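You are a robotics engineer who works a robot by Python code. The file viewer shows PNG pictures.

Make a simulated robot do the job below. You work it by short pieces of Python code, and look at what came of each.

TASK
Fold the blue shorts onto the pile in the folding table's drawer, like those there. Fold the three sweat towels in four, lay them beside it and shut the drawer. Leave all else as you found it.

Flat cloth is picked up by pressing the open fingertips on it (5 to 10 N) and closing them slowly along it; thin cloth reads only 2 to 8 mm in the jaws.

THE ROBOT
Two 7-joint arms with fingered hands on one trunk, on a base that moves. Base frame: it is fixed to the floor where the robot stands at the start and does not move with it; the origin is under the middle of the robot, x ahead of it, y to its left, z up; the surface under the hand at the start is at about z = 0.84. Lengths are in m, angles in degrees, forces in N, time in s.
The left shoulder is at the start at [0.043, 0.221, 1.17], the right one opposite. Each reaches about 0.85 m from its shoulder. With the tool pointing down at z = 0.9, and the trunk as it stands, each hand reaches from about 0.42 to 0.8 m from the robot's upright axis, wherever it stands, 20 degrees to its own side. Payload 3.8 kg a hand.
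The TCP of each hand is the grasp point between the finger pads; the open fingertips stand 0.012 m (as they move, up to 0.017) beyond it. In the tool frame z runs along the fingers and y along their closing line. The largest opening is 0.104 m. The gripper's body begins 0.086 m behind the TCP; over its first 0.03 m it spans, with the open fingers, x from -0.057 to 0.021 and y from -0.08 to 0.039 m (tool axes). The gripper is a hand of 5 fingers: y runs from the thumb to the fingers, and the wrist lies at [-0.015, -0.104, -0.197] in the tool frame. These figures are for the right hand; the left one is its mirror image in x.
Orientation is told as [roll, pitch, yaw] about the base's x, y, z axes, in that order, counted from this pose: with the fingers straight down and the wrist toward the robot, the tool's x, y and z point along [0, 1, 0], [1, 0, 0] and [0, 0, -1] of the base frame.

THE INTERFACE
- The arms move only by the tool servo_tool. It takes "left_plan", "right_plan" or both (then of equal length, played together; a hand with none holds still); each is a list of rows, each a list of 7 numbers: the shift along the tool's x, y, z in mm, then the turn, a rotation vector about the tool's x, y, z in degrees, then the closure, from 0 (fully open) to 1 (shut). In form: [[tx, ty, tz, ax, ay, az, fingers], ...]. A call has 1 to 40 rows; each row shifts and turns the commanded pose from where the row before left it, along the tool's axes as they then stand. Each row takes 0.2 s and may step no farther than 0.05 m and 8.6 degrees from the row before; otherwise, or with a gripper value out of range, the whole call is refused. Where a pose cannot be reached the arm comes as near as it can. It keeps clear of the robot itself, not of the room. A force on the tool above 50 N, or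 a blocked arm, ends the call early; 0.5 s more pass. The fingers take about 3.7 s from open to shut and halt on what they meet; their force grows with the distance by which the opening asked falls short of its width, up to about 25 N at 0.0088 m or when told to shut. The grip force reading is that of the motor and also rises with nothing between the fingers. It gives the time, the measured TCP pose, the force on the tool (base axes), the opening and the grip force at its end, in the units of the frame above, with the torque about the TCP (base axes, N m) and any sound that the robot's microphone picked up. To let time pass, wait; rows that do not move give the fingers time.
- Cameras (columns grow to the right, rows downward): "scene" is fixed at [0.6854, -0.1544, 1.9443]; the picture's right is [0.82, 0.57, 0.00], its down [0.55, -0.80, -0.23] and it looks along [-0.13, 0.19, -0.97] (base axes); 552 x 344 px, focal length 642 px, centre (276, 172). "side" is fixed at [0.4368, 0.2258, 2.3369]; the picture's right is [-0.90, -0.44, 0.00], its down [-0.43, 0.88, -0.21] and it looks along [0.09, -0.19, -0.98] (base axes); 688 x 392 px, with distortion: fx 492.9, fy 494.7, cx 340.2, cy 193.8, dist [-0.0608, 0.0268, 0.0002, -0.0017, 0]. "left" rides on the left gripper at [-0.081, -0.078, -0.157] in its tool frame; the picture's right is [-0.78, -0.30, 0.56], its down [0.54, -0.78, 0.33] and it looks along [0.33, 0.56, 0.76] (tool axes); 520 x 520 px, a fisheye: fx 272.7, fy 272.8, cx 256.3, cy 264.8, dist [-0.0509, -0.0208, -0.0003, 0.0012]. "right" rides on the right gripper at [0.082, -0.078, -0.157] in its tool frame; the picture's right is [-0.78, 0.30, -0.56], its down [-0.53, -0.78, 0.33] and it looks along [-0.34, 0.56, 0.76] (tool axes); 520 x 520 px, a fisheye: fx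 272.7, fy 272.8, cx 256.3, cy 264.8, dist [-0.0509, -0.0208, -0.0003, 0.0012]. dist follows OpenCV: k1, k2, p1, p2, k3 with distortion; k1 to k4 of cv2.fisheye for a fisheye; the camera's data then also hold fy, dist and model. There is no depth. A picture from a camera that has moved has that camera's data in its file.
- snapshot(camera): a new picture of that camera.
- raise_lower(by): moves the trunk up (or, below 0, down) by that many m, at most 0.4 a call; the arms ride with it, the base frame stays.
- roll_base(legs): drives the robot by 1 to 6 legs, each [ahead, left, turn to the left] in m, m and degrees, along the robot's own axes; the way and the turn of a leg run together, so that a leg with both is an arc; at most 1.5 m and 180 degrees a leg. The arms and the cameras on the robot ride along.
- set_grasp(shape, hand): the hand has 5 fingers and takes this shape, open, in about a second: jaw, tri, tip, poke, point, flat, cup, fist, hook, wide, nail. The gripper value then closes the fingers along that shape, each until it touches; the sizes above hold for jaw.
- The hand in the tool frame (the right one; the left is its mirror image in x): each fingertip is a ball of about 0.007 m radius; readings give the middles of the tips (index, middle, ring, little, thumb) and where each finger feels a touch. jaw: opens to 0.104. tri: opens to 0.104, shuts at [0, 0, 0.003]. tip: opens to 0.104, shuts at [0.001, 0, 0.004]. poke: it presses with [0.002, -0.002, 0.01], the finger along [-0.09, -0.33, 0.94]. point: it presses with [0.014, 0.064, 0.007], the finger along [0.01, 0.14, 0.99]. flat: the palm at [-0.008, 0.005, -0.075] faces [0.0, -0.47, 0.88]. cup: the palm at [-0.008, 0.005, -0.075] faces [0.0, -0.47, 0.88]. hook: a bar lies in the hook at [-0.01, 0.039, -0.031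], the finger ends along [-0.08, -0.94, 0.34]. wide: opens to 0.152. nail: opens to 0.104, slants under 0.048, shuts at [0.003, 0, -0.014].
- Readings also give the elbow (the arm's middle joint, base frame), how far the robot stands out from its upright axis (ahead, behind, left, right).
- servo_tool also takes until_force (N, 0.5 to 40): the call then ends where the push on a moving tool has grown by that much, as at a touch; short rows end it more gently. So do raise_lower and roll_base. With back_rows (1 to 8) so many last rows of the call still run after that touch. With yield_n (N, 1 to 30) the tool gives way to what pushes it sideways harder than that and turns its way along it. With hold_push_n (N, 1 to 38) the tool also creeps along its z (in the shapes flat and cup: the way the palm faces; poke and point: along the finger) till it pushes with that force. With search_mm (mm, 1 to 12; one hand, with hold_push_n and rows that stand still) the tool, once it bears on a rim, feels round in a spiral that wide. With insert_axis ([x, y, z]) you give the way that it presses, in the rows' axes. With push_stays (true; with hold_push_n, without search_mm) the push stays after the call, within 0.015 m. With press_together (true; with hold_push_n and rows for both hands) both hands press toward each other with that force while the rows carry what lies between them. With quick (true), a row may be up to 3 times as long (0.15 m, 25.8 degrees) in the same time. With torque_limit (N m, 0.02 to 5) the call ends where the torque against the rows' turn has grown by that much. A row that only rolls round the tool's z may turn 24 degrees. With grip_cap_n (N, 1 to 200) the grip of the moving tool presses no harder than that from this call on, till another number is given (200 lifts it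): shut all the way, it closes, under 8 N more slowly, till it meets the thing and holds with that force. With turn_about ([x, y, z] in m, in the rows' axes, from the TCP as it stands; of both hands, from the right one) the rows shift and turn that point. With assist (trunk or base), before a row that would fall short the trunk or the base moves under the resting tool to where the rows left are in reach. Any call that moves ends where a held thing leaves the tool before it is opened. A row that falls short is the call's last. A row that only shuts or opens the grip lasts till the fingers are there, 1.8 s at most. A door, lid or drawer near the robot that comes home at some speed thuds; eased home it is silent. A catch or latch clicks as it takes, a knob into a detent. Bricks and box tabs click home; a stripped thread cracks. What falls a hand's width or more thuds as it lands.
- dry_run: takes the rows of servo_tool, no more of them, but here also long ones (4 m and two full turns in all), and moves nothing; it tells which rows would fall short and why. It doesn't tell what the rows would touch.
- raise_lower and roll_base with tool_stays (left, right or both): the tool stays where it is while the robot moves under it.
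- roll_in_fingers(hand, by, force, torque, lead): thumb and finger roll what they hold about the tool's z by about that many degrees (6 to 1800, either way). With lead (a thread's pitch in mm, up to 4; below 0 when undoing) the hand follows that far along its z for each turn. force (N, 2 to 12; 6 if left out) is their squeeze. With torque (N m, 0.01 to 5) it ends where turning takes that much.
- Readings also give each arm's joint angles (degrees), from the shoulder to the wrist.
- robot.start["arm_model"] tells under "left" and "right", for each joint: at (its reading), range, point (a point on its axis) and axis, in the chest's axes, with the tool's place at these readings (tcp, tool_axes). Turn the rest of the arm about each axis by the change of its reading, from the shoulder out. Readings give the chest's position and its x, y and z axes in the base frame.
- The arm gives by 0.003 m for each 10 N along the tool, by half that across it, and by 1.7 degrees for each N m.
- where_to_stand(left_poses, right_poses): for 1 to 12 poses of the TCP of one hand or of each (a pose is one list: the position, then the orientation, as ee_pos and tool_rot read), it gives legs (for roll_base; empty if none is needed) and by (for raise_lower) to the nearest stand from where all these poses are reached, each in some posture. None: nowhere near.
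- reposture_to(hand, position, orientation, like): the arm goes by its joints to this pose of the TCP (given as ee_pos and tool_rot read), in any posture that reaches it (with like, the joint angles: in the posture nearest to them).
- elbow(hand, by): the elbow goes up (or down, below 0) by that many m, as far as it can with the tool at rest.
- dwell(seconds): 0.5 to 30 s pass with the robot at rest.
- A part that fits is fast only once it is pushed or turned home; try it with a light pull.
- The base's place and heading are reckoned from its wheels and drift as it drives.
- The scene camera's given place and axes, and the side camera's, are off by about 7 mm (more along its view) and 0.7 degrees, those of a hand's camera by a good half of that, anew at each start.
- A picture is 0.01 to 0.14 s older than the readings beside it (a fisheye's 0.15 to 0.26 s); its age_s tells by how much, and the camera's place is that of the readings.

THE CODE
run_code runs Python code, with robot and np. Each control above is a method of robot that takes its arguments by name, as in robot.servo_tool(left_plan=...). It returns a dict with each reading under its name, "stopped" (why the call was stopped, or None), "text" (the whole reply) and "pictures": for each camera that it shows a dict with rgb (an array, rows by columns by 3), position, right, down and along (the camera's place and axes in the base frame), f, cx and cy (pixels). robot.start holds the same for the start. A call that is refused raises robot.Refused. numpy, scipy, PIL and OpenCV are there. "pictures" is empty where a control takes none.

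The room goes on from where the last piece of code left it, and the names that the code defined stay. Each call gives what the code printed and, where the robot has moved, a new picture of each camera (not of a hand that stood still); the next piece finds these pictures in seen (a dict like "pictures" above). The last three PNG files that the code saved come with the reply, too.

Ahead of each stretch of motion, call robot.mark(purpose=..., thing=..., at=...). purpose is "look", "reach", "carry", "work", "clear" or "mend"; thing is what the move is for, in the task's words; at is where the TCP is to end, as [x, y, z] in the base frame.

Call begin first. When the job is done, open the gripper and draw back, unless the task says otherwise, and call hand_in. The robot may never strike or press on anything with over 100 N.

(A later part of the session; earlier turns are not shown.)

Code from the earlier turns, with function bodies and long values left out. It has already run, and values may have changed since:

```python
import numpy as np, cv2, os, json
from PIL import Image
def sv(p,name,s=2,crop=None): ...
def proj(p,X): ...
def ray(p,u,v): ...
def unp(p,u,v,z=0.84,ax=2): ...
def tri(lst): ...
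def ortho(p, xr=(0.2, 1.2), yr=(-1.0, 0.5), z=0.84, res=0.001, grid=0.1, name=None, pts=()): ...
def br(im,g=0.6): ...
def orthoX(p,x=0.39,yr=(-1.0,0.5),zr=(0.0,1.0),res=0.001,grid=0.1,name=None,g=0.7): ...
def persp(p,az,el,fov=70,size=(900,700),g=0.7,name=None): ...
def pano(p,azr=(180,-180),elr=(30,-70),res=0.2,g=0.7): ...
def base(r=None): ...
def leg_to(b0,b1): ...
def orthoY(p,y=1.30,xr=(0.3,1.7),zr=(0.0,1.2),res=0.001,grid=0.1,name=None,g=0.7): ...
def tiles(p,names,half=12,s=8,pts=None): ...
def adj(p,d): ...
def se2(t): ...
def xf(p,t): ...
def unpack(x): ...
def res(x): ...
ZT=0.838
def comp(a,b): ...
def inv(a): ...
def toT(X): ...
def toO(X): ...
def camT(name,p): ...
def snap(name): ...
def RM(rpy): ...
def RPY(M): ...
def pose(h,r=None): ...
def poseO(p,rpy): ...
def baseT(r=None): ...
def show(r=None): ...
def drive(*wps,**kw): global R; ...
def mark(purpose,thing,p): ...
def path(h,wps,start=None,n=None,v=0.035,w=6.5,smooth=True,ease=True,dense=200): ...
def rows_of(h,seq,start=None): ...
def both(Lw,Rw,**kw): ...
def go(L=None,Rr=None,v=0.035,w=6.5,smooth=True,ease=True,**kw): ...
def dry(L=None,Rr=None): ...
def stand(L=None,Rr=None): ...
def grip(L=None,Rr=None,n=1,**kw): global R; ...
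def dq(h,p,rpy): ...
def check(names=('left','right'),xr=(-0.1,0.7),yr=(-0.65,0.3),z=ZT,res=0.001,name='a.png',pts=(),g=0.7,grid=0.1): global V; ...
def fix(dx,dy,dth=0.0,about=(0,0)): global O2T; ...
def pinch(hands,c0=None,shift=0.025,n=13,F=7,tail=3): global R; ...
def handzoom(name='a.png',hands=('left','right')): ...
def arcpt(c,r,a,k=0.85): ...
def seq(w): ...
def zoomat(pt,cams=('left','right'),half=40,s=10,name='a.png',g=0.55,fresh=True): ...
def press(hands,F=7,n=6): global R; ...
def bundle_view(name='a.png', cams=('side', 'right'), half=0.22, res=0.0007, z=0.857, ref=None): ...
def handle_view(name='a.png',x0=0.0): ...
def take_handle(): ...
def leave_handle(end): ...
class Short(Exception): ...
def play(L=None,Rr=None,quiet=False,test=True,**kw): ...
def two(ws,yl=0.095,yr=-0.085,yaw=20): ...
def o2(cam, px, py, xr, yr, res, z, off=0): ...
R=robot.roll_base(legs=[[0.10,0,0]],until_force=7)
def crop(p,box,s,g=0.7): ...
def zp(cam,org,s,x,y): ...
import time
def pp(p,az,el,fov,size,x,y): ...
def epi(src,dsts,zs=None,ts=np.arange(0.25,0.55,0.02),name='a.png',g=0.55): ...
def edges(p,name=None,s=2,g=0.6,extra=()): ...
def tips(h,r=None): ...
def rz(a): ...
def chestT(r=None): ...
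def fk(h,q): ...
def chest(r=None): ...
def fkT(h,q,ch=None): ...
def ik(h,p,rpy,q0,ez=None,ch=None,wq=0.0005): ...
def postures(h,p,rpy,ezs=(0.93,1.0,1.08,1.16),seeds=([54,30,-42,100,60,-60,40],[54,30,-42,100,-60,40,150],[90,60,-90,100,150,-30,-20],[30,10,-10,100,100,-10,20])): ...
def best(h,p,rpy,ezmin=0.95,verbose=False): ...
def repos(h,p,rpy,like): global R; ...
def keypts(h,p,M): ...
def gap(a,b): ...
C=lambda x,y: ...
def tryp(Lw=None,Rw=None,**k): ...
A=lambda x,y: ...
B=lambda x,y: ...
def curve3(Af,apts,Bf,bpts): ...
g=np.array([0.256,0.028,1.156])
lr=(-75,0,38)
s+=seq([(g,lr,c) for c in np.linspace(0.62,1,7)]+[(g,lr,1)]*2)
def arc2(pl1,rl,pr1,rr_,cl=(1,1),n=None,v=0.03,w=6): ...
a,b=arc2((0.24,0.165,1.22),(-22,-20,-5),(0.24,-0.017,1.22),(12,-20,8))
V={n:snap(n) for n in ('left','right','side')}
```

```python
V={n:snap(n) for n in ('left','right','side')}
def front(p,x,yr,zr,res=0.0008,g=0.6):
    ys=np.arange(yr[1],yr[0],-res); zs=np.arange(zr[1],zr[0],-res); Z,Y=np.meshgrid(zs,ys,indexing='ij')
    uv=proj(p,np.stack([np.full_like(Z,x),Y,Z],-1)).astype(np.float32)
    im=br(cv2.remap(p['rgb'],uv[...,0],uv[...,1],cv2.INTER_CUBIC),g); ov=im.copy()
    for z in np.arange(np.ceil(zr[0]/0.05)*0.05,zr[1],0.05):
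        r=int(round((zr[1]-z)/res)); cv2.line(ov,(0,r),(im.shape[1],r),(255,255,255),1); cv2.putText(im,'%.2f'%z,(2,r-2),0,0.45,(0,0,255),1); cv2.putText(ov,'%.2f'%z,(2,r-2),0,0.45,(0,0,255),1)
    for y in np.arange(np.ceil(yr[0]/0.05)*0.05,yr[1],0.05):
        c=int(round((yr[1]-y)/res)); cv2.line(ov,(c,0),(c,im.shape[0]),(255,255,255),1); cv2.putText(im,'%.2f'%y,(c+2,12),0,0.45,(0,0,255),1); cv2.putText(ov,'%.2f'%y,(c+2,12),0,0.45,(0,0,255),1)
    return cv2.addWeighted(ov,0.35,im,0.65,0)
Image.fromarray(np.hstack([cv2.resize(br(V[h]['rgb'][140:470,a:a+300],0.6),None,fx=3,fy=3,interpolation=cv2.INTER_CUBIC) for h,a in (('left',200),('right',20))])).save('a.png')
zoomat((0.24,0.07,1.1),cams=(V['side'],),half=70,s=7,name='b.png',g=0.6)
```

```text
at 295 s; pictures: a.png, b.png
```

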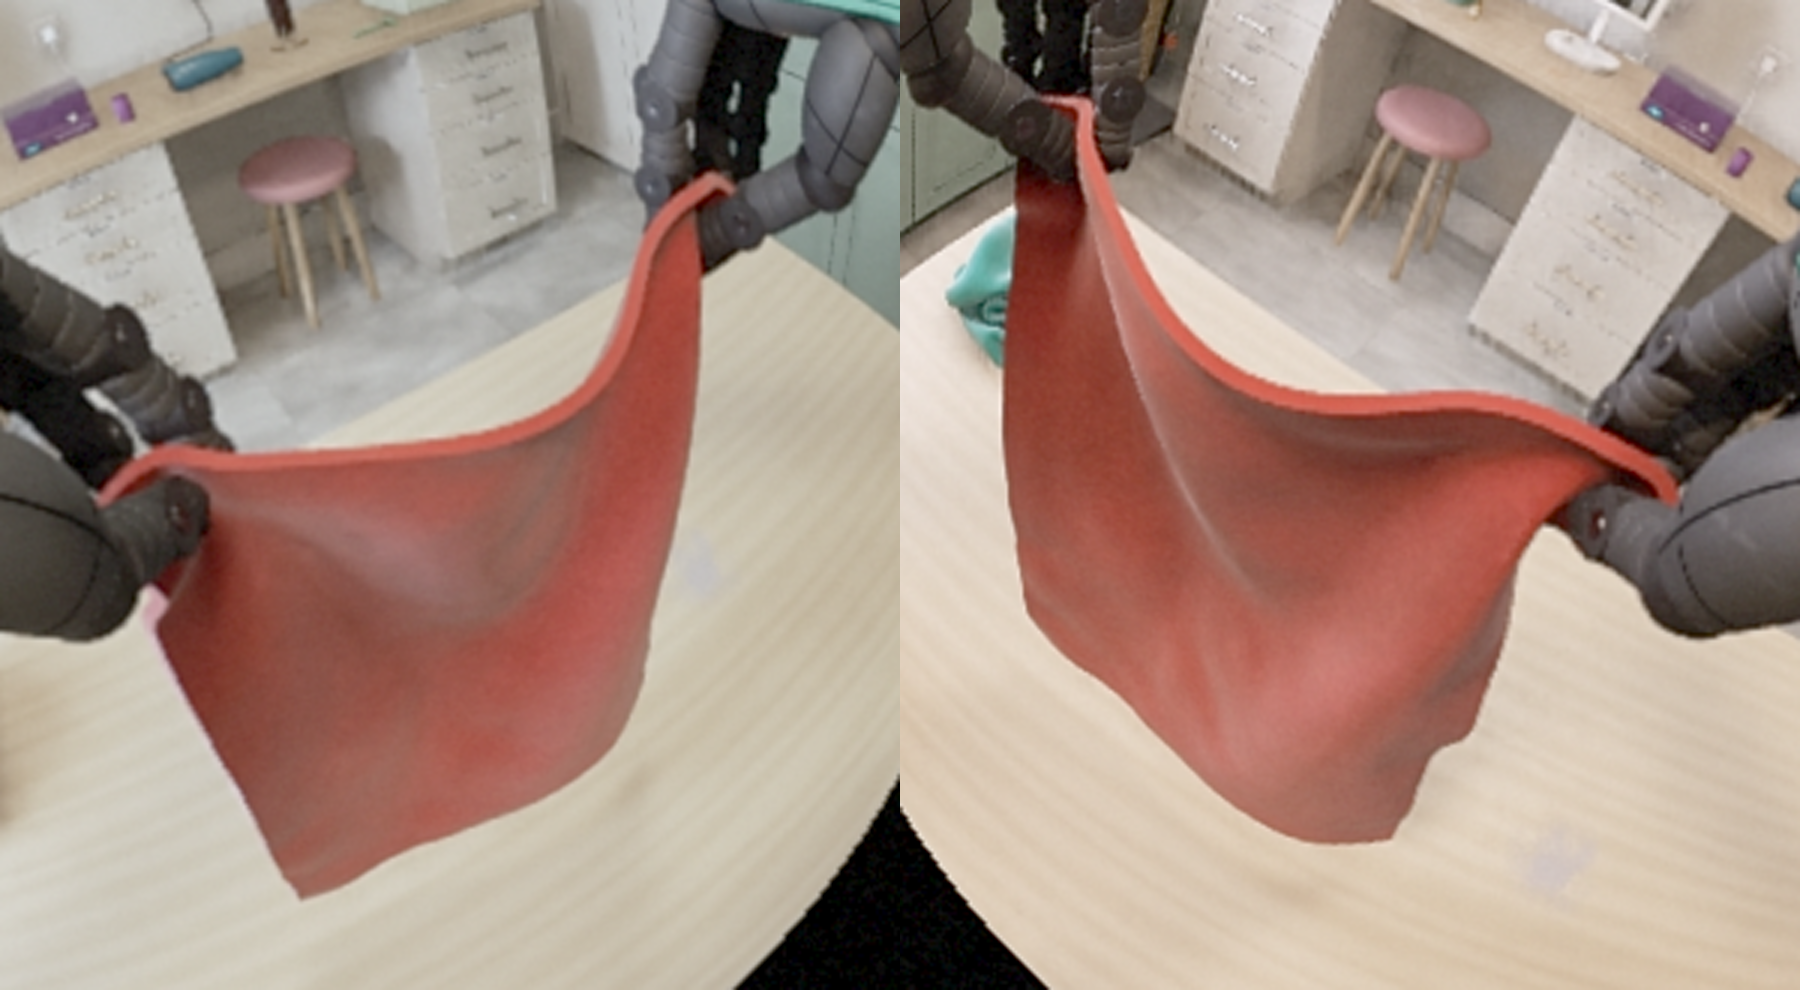

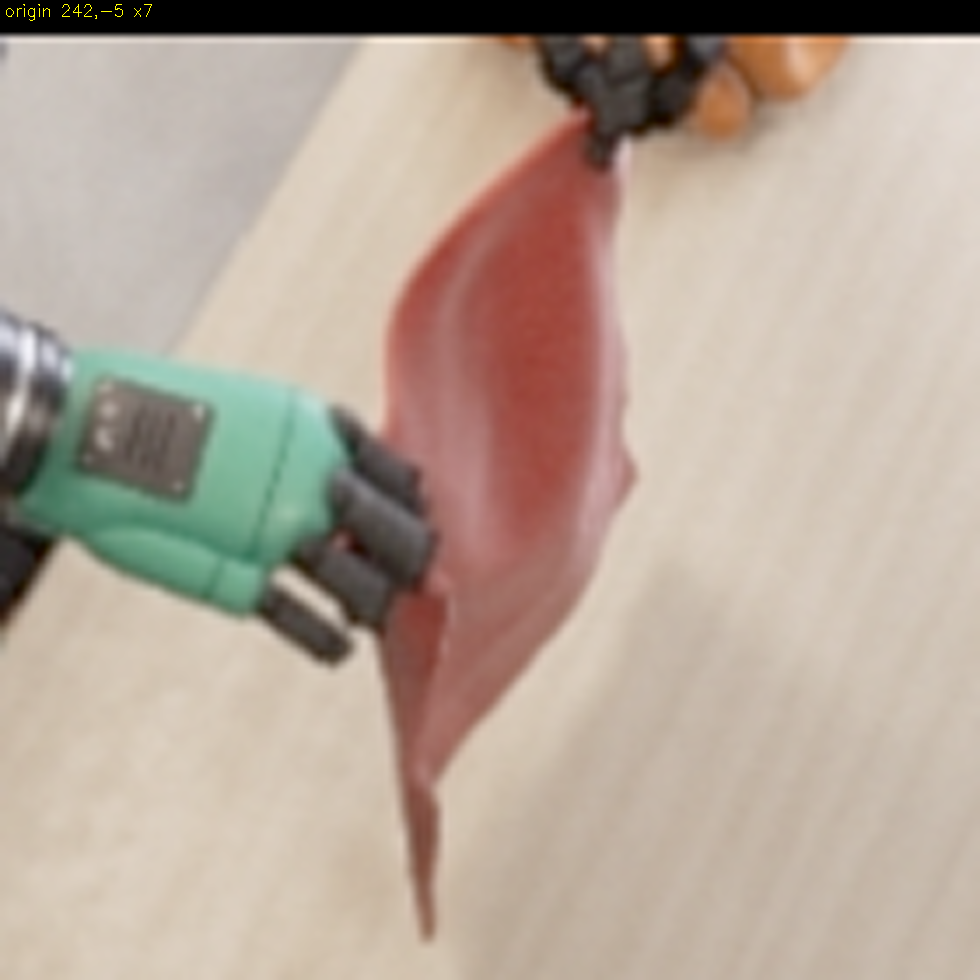

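```python
A=lambda x,y:zp(V['left'],(200,140),3,x,y)
B=lambda x,y:zp(V['right'],(20,140),3,x-900,y)
C=lambda x,y:zp(V['side'],(242,-5),7,x,y)
print('BL',tri([A(301,898),B(1027,612)]),tri([A(301,898),C(635,475)]))
print('BR',tri([B(1392,838),C(428,940)]),tri([B(1392,838),A(612,745)]))
print('kink',tri([B(1467,738),C(432,790)]))
sd=[(590,115),(520,160),(450,225),(400,300),(388,360),(388,440)]
curve3(A,[(250,460),(350,455),(450,447),(530,428),(590,392)],C,sd)
```

```text
BL (array([0.22106722, 0.191234  , 0.93575561]), [1.4061948469377876, 1.3187169240607721]) (array([0.23466409, 0.19418144, 0.89610912]), [0.06927728425557612, 0.03792452454486599])
BR (array([ 0.25343573, -0.04433275,  0.88839747]), [1.0755331665200518, 0.6335735191712993]) (array([ 0.26977195, -0.05401764,  0.77923386]), [7.329917234488473, 7.051600916580437])
kink (array([ 0.26138626, -0.0338084 ,  1.04638582]), [1.7958903234833454, 0.8321567159870723])
(250, 460) [550. 141.] [0.232 0.141 1.237] [0.2 0.1]
(350, 455) [502. 176.] [0.222 0.122 1.235] [0.1 0. ]
(450, 447) [457. 218.] [0.214 0.102 1.231] [0.2 0.1]
(530, 428) [422. 267.] [0.211 0.082 1.227] [0.2 0.1]
(590, 392) [398. 309.] [0.211 0.063 1.227] [0. 0.]
at 295 s; pictures: none, as the robot has not moved
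```

```python
mark('carry','red sweat towel',(0.05,-0.11,1.22))
drive((-0.49,-0.20,0))
time.sleep(1)
V={n:snap(n) for n in ('left','right','side','scene')}
edges(V['left'],'a.png'); edges(V['right'],'b.png'); edges(V['side'],'c.png',extra=list(tips('left'))+list(tips('right')))
```

```text
L [0.0456, -0.1235, 1.2193] [-22.1, -20.1, -6.0] F [0.3, -0.2, -0.6] w 0.003 g 24.9 q [111, 54, -75, 112, 73, -61, 63] el [-0.27, 0.24, 1.22]
R [0.0424, -0.3051, 1.2202] [12.2, -19.9, 7.1] F [-0.3, 0.1, -0.1] w 0.0023 g 25.0 q [149, 51, -116, 112, 83, -50, 65] el [-0.32, -0.64, 1.32]
t 297.9 base [-0.499, -0.207, 0.05] chest [-0.492, -0.205, 1.173] trunk [-0.245, 0.211] STOP None
at 299 s; pictures: scene, right, left, side, a.png, b.png, c.png
```

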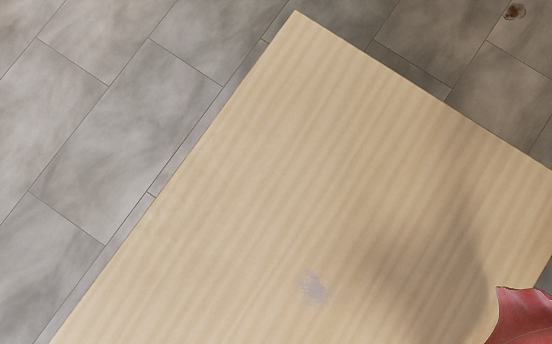

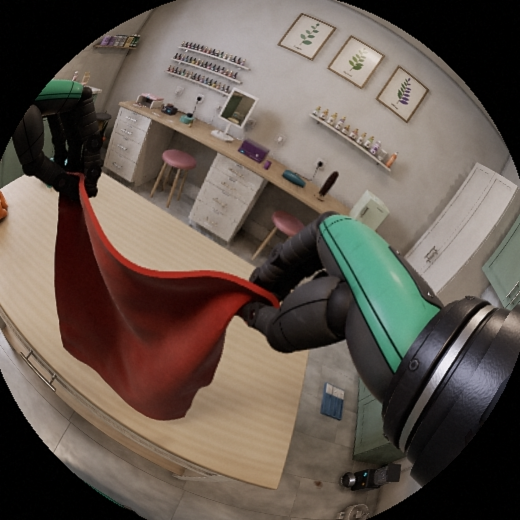

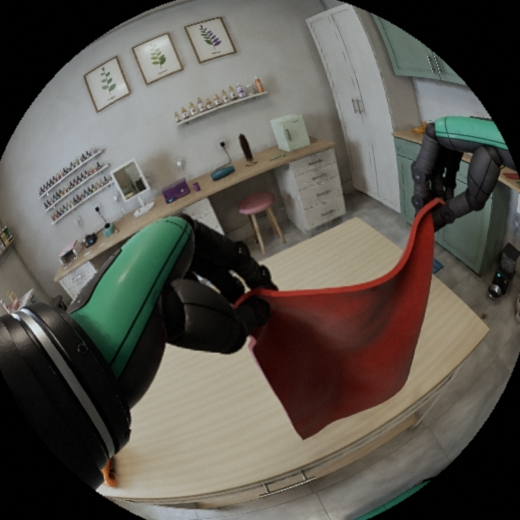

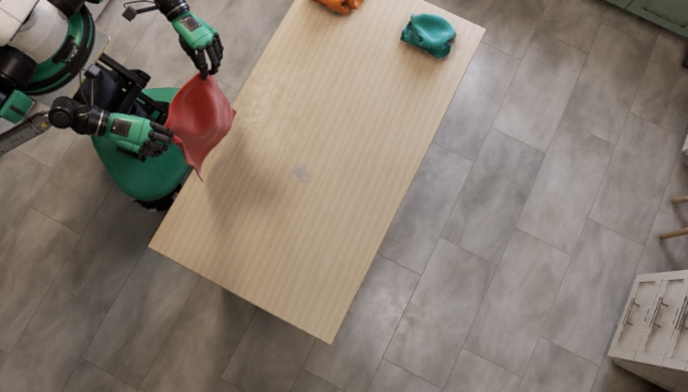

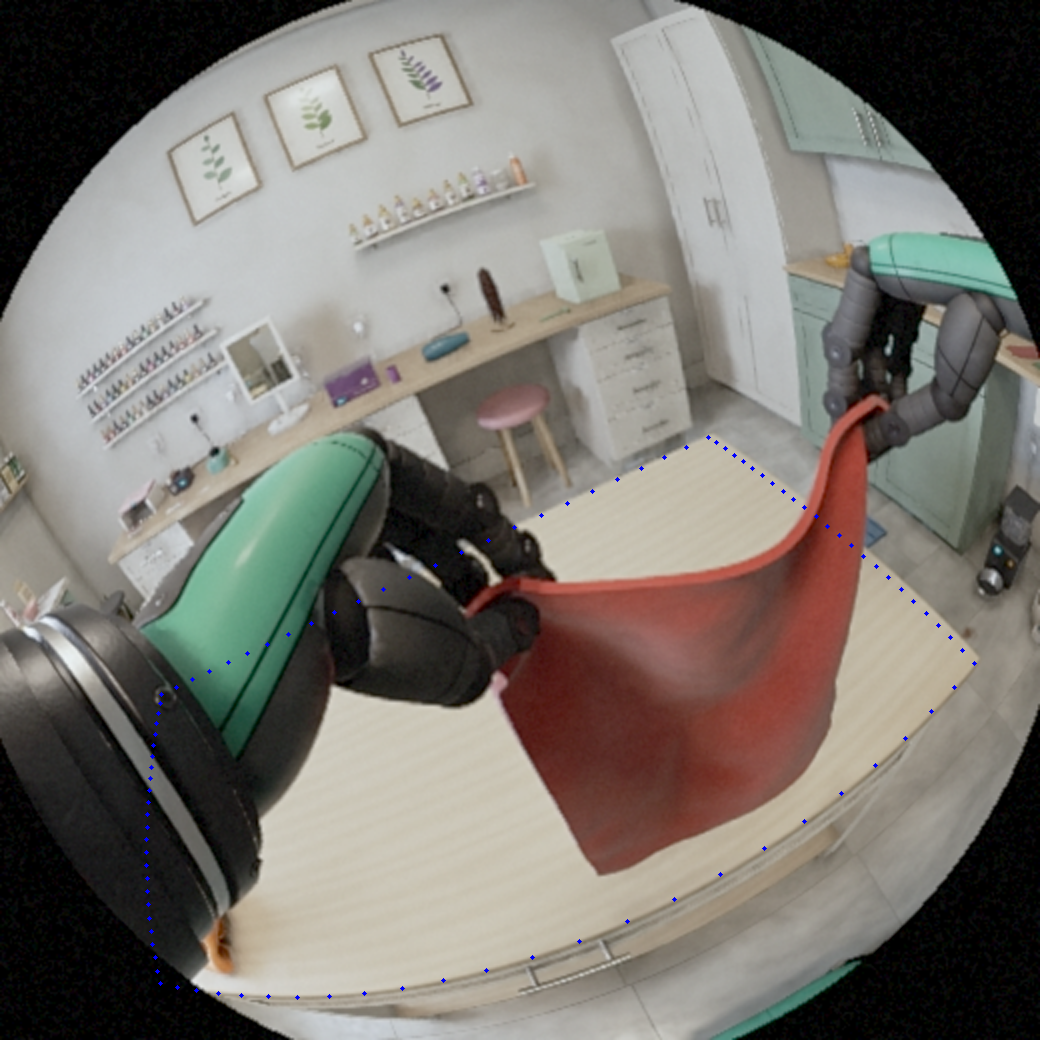

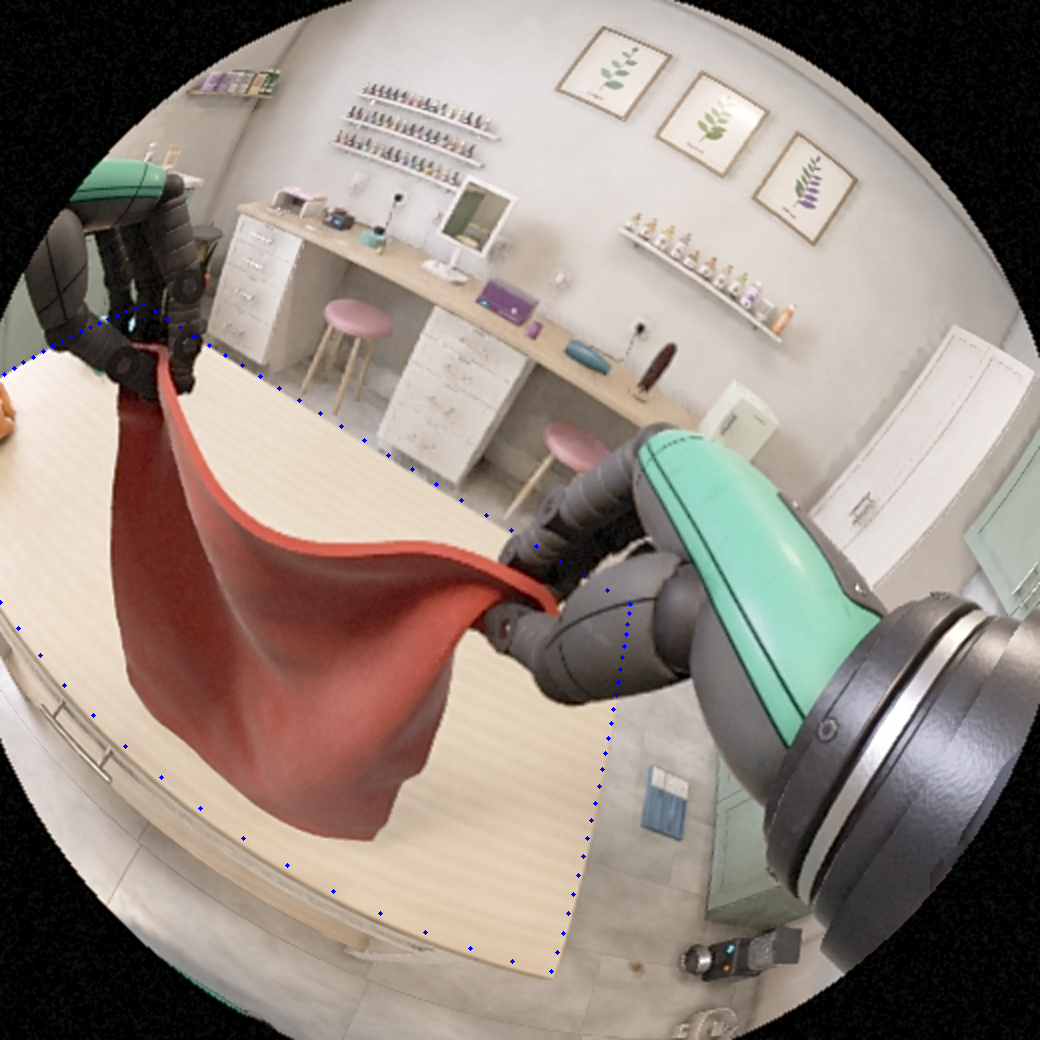

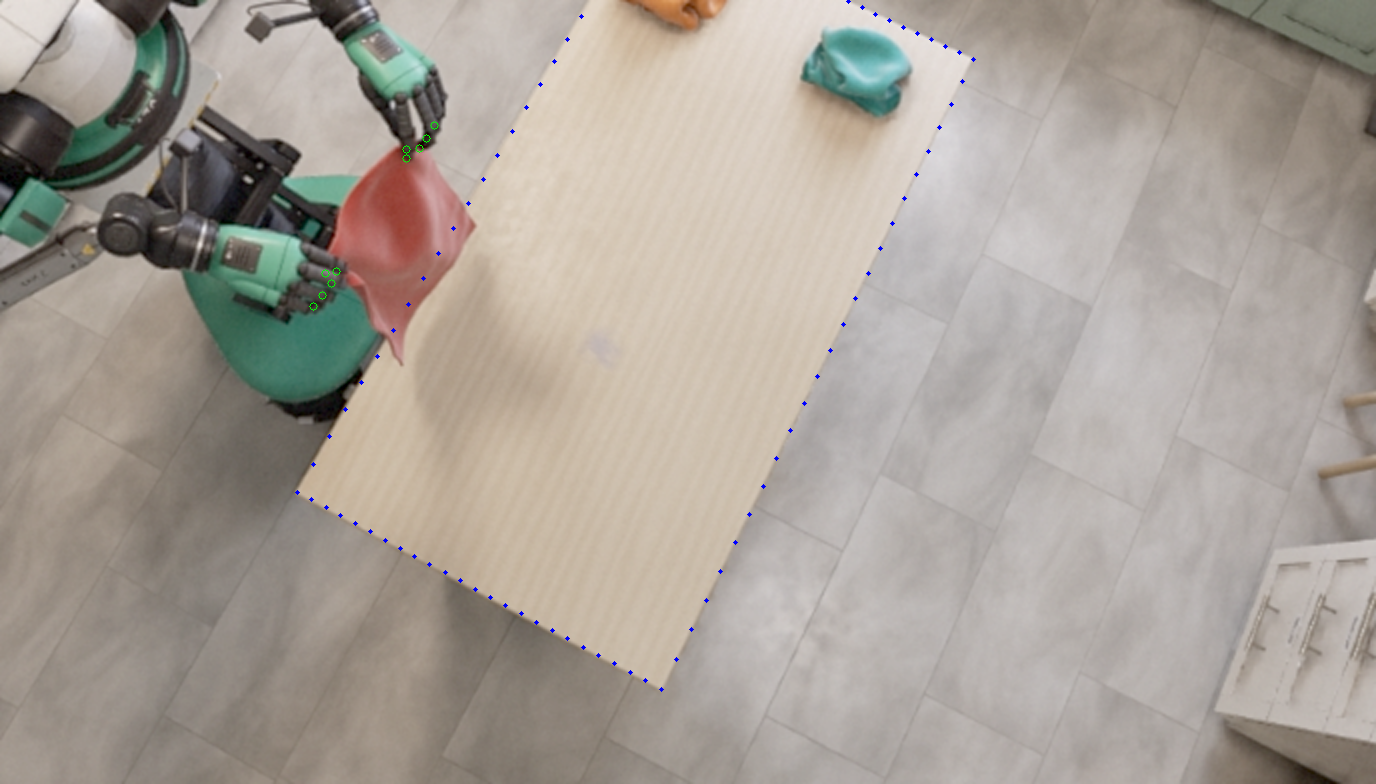

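```python
def pair(ws,yc,hs,rl=(-18,-6),rr_=(14,8)):
    L=[((x,yc+hs,z),(rl[0],pt,rl[1]),c) for x,z,pt,c in ws]; Rr=[((x,yc-hs,z),(rr_[0],pt,rr_[1]),c) for x,z,pt,c in ws]
    return L,Rr
yc=-0.212; hs=0.096
Lw,Rw=pair([(-0.015,1.20,-20,1),(-0.025,1.125,-18,1),(0.09,1.10,-15,1),(0.19,1.025,-15,1),(0.252,0.935,-15,1)],yc,hs)
print(tryp(Lw,Rw,v=0.025))
L2,R2=pair([(0.13,0.975,-20,1),(0.02,0.92,-35,1),(-0.018,0.865,-42,1)],yc,hs)
print(tryp(Lw+L2,Rw+R2,v=0.04))
```

```text
(24, 'every row is in reach')
(25, 'every row is in reach')
at 300 s; pictures: scene, side
```

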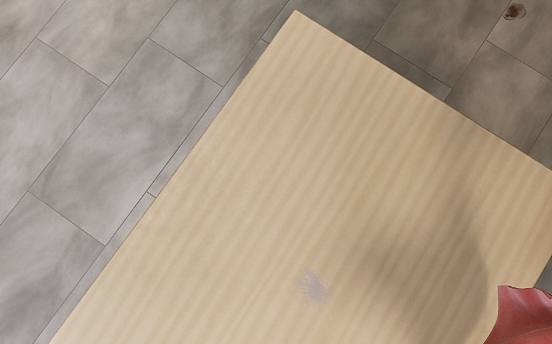

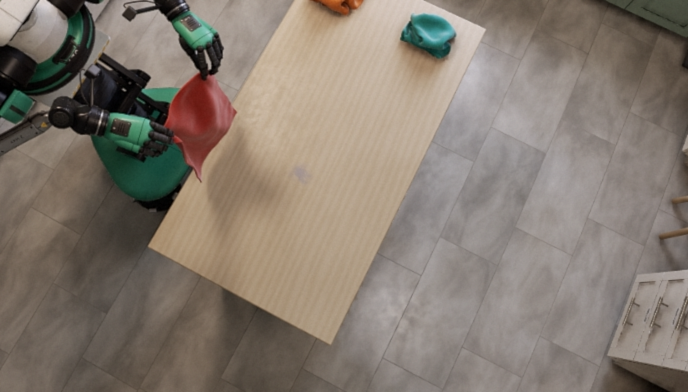

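```python
Lw,Rw=pair([(-0.035,1.195,-20,1),(-0.038,1.125,-18,1),(0.09,1.10,-15,1),(0.19,1.025,-15,1),(0.252,0.935,-15,1)],yc,hs)
mark('work','red sweat towel',Lw[-1][0])
go(Lw,Rw,v=0.022)
check(('side','scene','left','right'),xr=(-0.1,0.35),yr=(-0.45,0.05),z=ZT,res=0.0007,name='a.png',grid=0.05)
```

```text
L [0.2511, -0.1172, 0.936] [-17.9, -15.1, -6.2] F [-0.2, -0.0, -0.2] w 0.003 g 25.0 q [86, 26, -87, 57, 70, -30, 36] el [-0.18, 0.12, 1.12]
R [0.2515, -0.3095, 0.9359] [14.2, -15.1, 7.9] F [-0.9, -0.1, -0.2] w 0.0023 g 25.1 q [102, 24, -116, 57, 89, -20, 38] el [-0.18, -0.52, 1.18]
t 306.6 base [-0.499, -0.207, 0.05] chest [-0.494, -0.206, 1.174] trunk [-0.245, 0.211] STOP None
  >> left joints allow a turn about the tool's z of: [0.0, -70.0] | right joints allow a turn about the tool's z of: [0.0, 0.0]
at 307 s; pictures: scene, right, left, side, a.png
```

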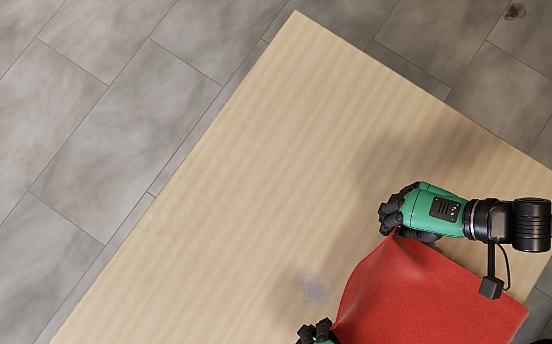

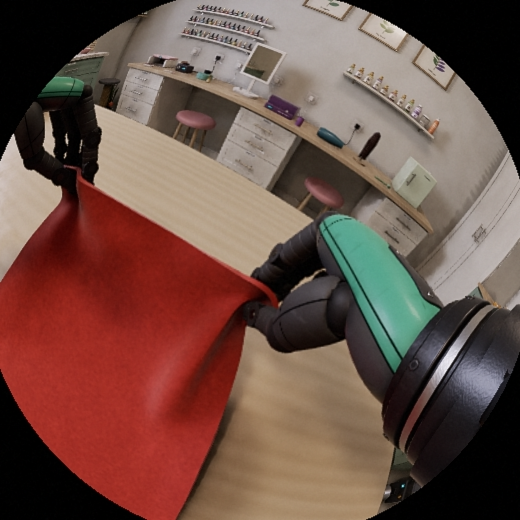

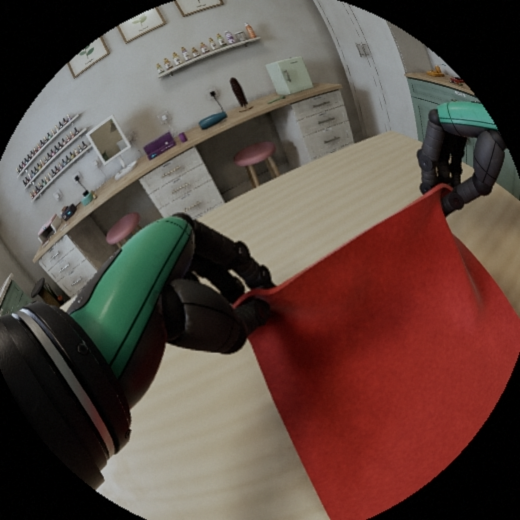

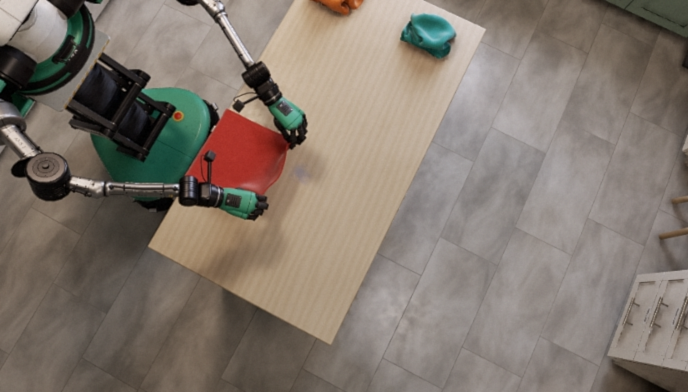

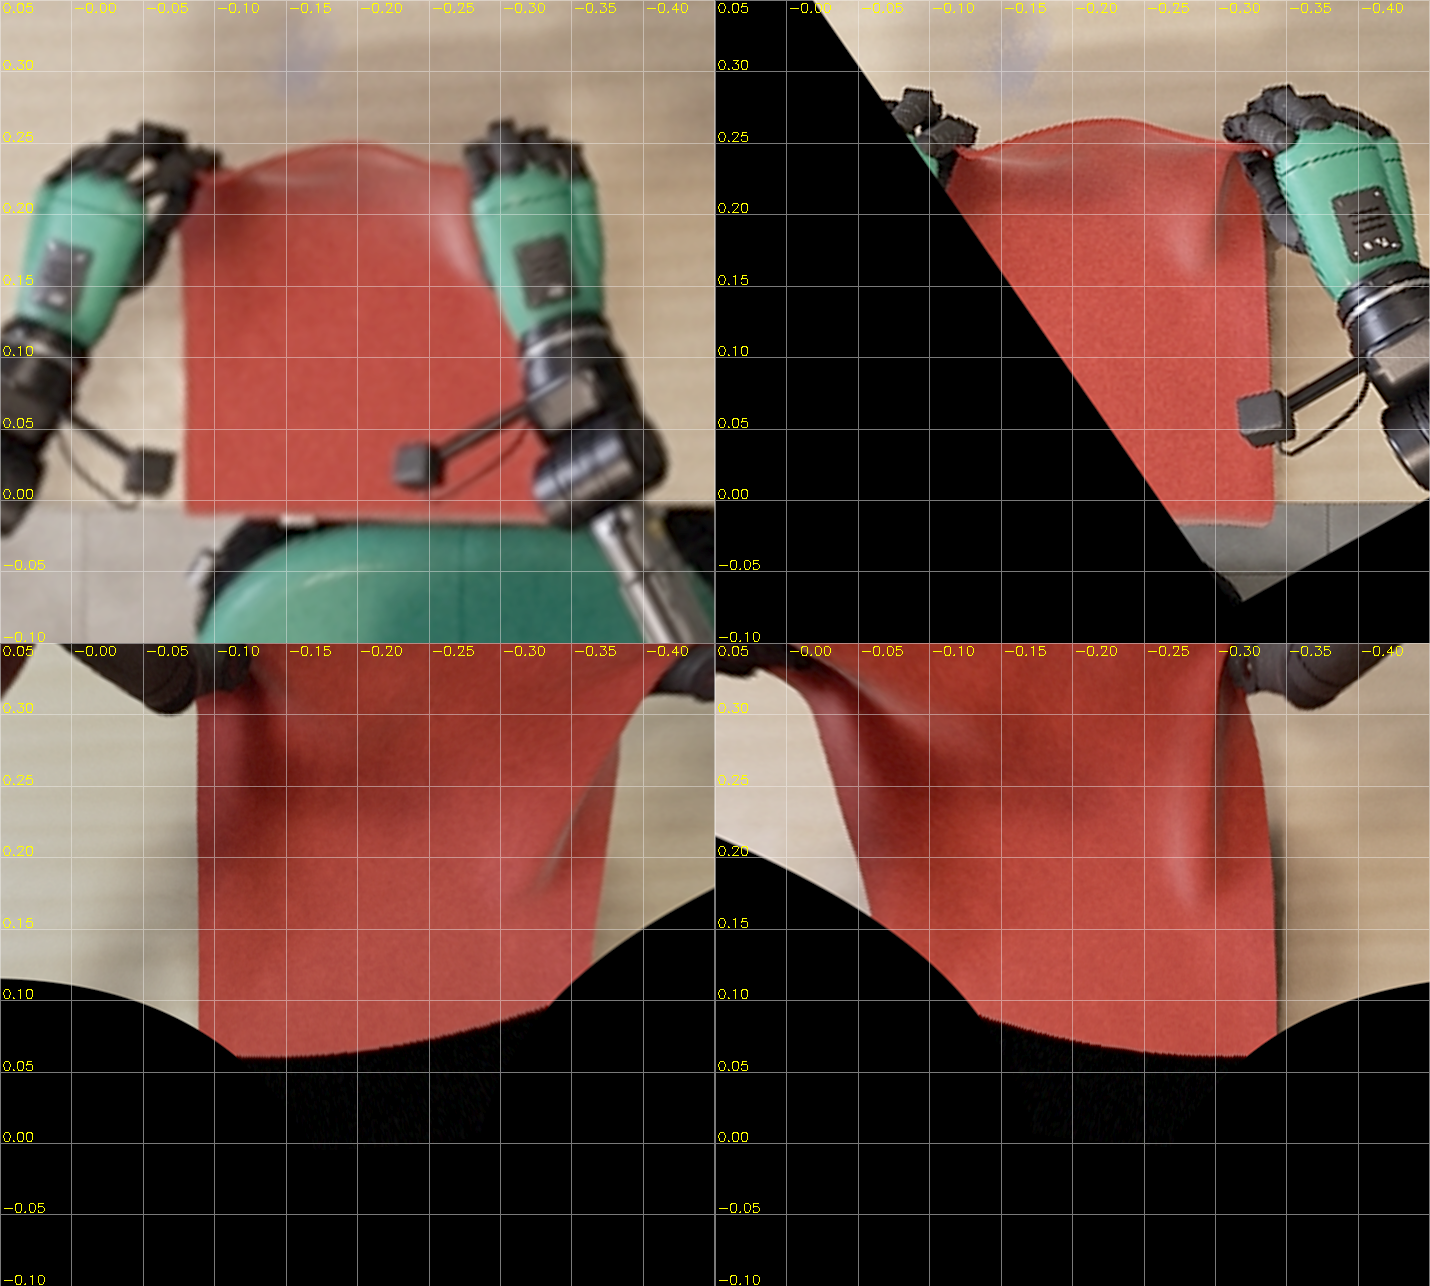

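```python
Lw,Rw=pair([(0.283,0.978,-24,1)],yc-0.001,hs+0.002)
mark('work','red sweat towel',Lw[-1][0])
go(Lw,Rw,v=0.015)
check(('side','scene'),xr=(-0.1,0.35),yr=(-0.45,0.05),z=ZT,res=0.0006,name='a.png',grid=0.05)
```

```text
L [0.2828, -0.1149, 0.978] [-18.2, -23.7, -6.1] F [-0.1, -0.0, -0.4] w 0.003 g 25.1 q [89, 25, -87, 53, 70, -23, 35] el [-0.18, 0.11, 1.13]
R [0.2824, -0.3104, 0.9776] [14.0, -23.9, 7.8] F [-0.8, -0.1, -0.5] w 0.0023 g 25.4 q [104, 22, -118, 54, 84, -13, 43] el [-0.18, -0.52, 1.19]
t 308.4 base [-0.499, -0.207, 0.05] chest [-0.494, -0.206, 1.173] trunk [-0.245, 0.211] STOP None
  >> left joints allow a turn about the tool's z of: [0.0, -70.0] | right joints allow a turn about the tool's z of: [0.0, 0.0]
at 309 s; pictures: scene, right, left, side, a.png
```

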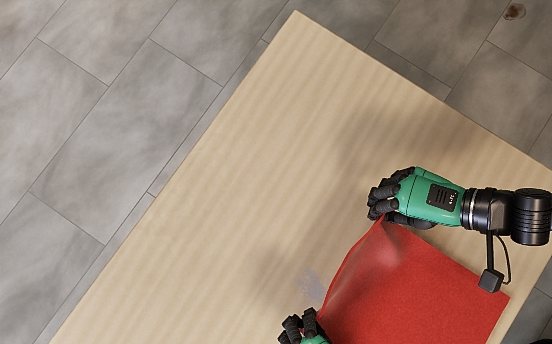

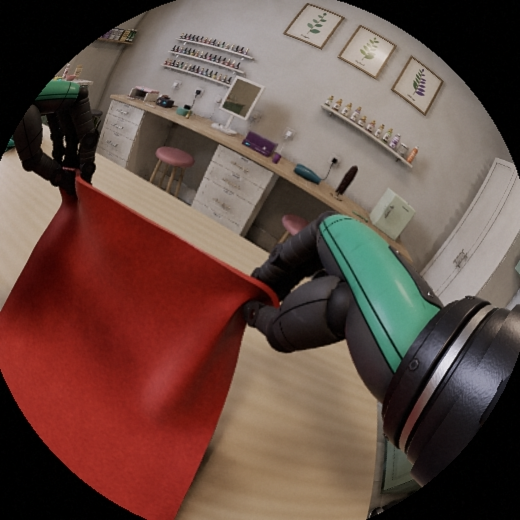

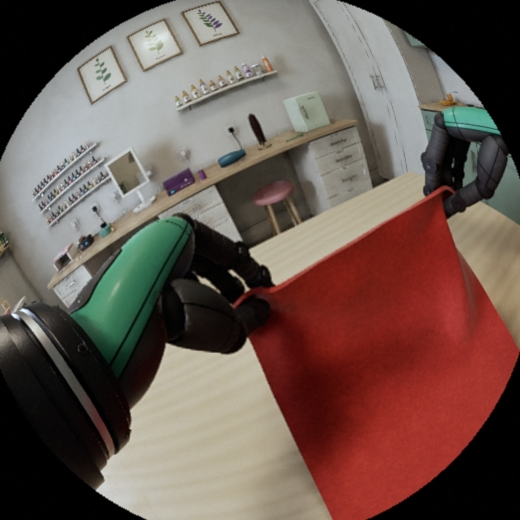

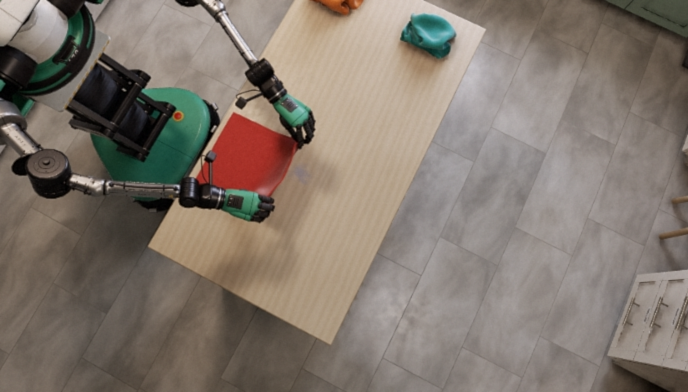

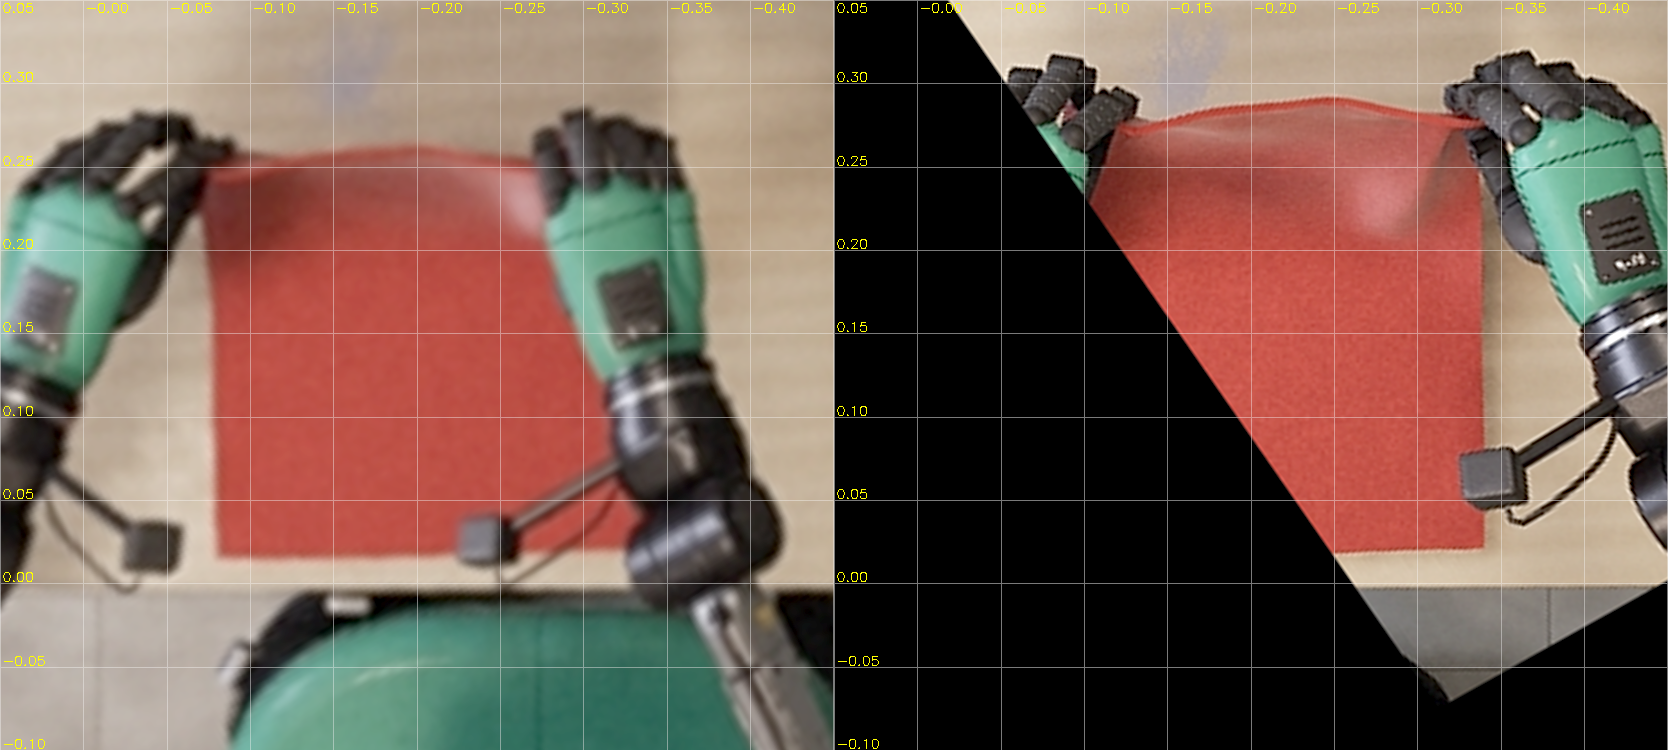

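```python
yc=-0.214; hs=0.098
Lw,Rw=pair([(0.235,0.975,-24,1),(0.165,0.97,-26,1),(0.095,0.935,-32,1),(0.052,0.885,-36,1)],yc,hs,rl=(-15,-7),rr_=(13,8))
mark('work','red sweat towel',Lw[-1][0])
go(Lw,Rw,v=0.02)
check(('side','scene','left','right'),xr=(-0.08,0.27),yr=(-0.42,0.0),z=ZT+0.003,res=0.0006,name='a.png',grid=0.05)
```

```text
L [0.0526, -0.1166, 0.8844] [-14.9, -36.2, -7.1] F [0.1, 0.0, -0.4] w 0.003 g 25.3 q [54, 56, -77, 116, -19, -41, 100] el [-0.31, 0.24, 1.05]
R [0.0521, -0.313, 0.8847] [12.9, -35.9, 8.1] F [-1.3, 0.1, 0.2] w 0.0023 g 25.4 q [71, 59, -96, 117, -21, -42, 110] el [-0.3, -0.66, 1.09]
t 312.6 base [-0.499, -0.207, 0.05] chest [-0.494, -0.206, 1.173] trunk [-0.245, 0.211] STOP None
  >> left joints allow a turn about the tool's z of: [320.0, -140.0] | right joints allow a turn about the tool's z of: [140.0, -310.0]
at 313 s; pictures: scene, right, left, side, a.png
```

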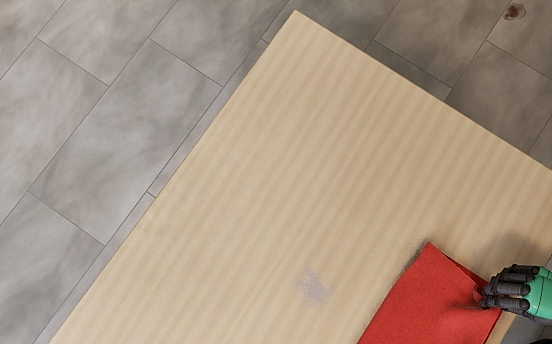

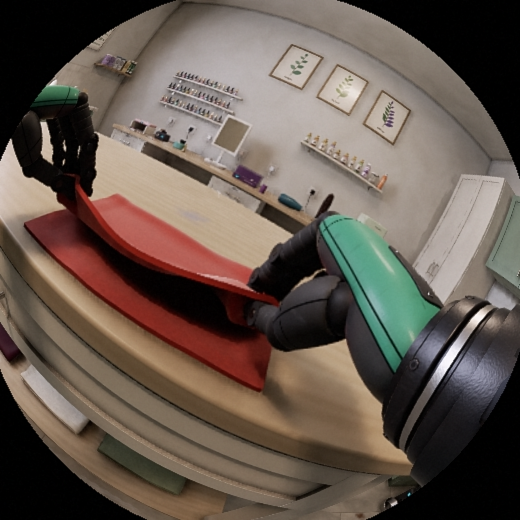

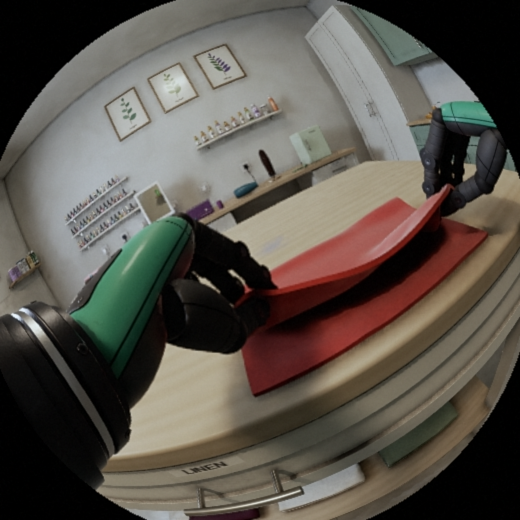

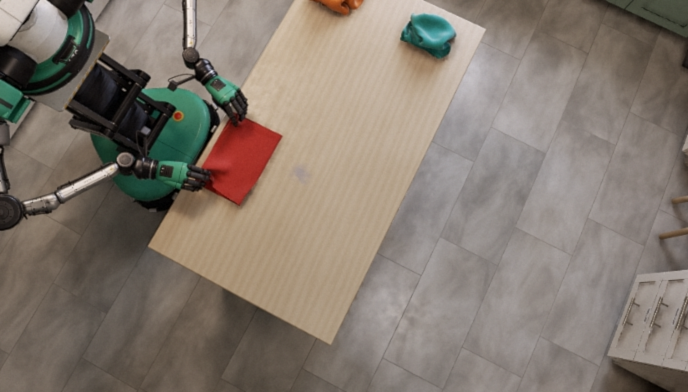

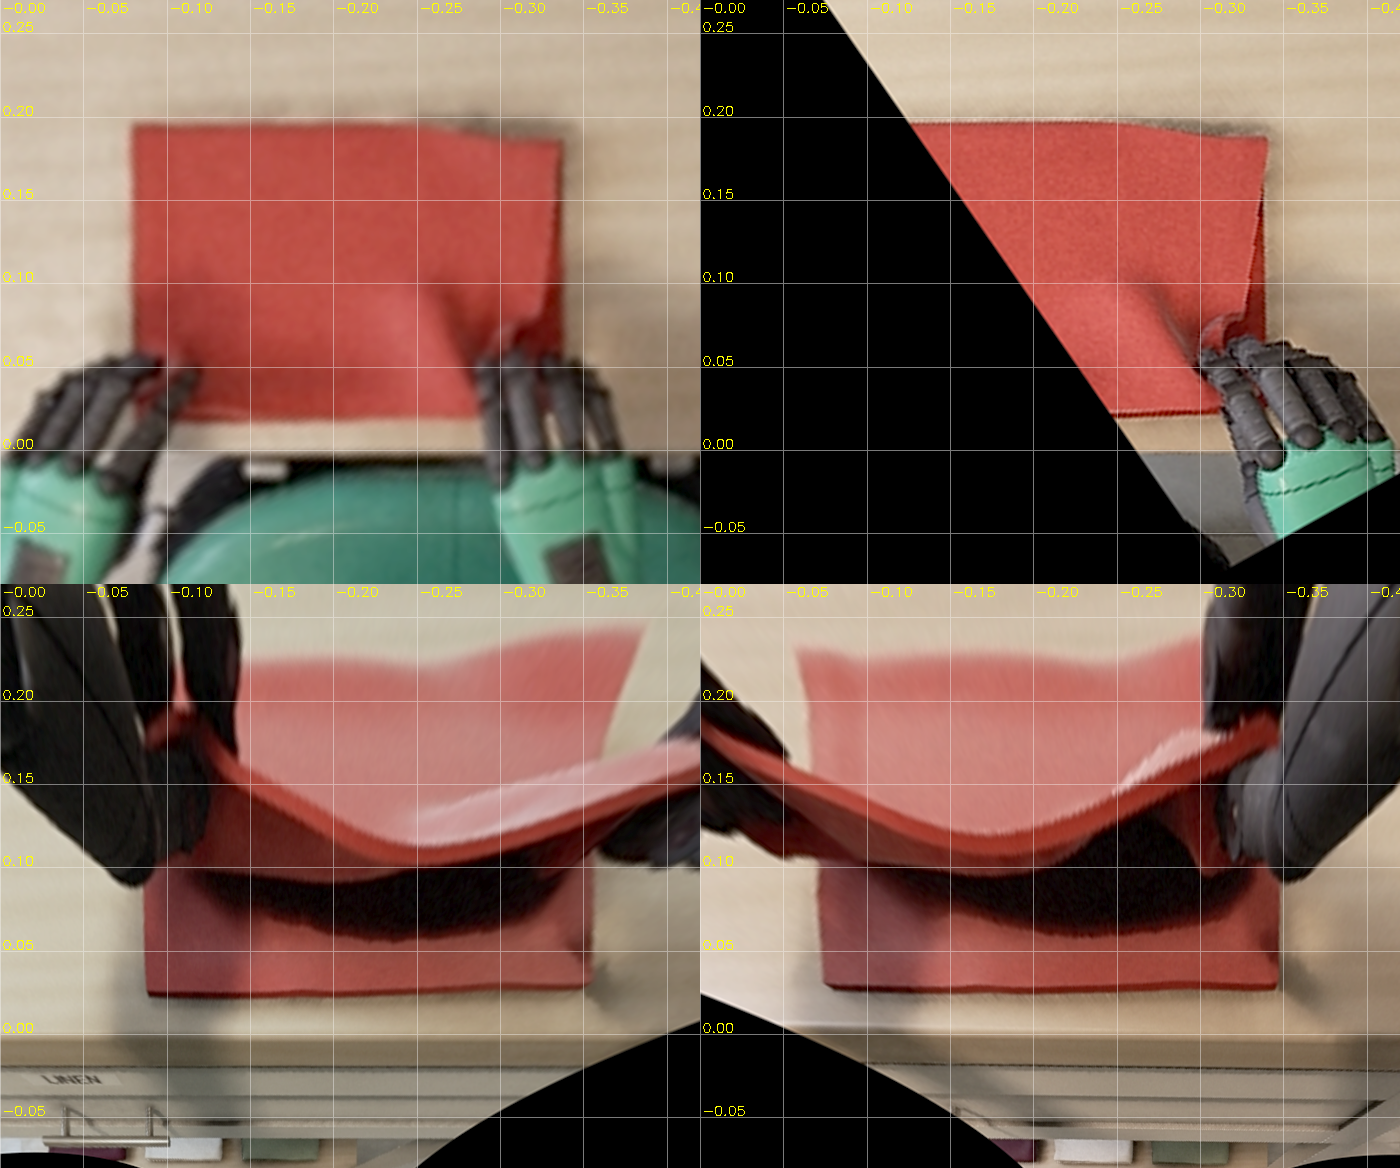

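```python
def land(xl,xr,yl,yr,rl=(-15,-7),rr_=(13,8),z0=0.868):
    W=[(0.004,0,0.008,-36,1),(0.001,0,0.002,-34,1),(0,0,0,-32,0.95),(0,0.001,0,-29,0.89),(-0.001,0.003,0,-26,0.83),(-0.002,0.007,0.001,-23,0.77),(-0.004,0.014,0.002,-20,0.72),(-0.006,0.024,0.004,-18,0.67),(-0.008,0.036,0.007,-16,0.62),(-0.01,0.05,0.014,-15,0.57),(-0.012,0.06,0.03,-14,0.52),(-0.012,0.066,0.05,-14,0.47),(-0.012,0.07,0.07,-14,0.42)]
    L=[((xl+dx,yl+dy,z0+dz),(rl[0],pt,rl[1]),c) for dx,dy,dz,pt,c in W]
    Rr=[((xr+dx,yr-dy,z0+0.002+dz),(rr_[0],pt,rr_[1]),c) for dx,dy,dz,pt,c in W]
    return seq(L),seq(Rr)
a,b=land(0.044,0.048,-0.116,-0.314)
mark('work','red sweat towel',a[2][0])
play(a,b)
check(('side','scene','left','right'),xr=(-0.08,0.27),yr=(-0.42,0.0),z=ZT+0.006,res=0.0006,name='a.png',grid=0.05)
```

```text
L [0.0314, -0.0464, 0.9377] [-14.9, -14.1, -6.9] F [0.3, -0.2, -0.3] w 0.06 g 0.1 q [77, 69, -82, 121, 42, -42, 67] el [-0.33, 0.28, 1.13]
R [0.036, -0.3842, 0.9397] [13.0, -14.4, 8.2] F [-0.5, -0.0, -0.1] w 0.0585 g 0.1 q [102, 70, -109, 120, 43, -36, 70] el [-0.33, -0.69, 1.17]
t 316.0 base [-0.499, -0.207, 0.05] chest [-0.494, -0.206, 1.174] trunk [-0.245, 0.211] STOP None
  >> left joints allow a turn about the tool's z of: [20.0, -130.0] | right joints allow a turn about the tool's z of: [130.0, -20.0]
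at 316 s; pictures: scene, right, left, side, a.png
```

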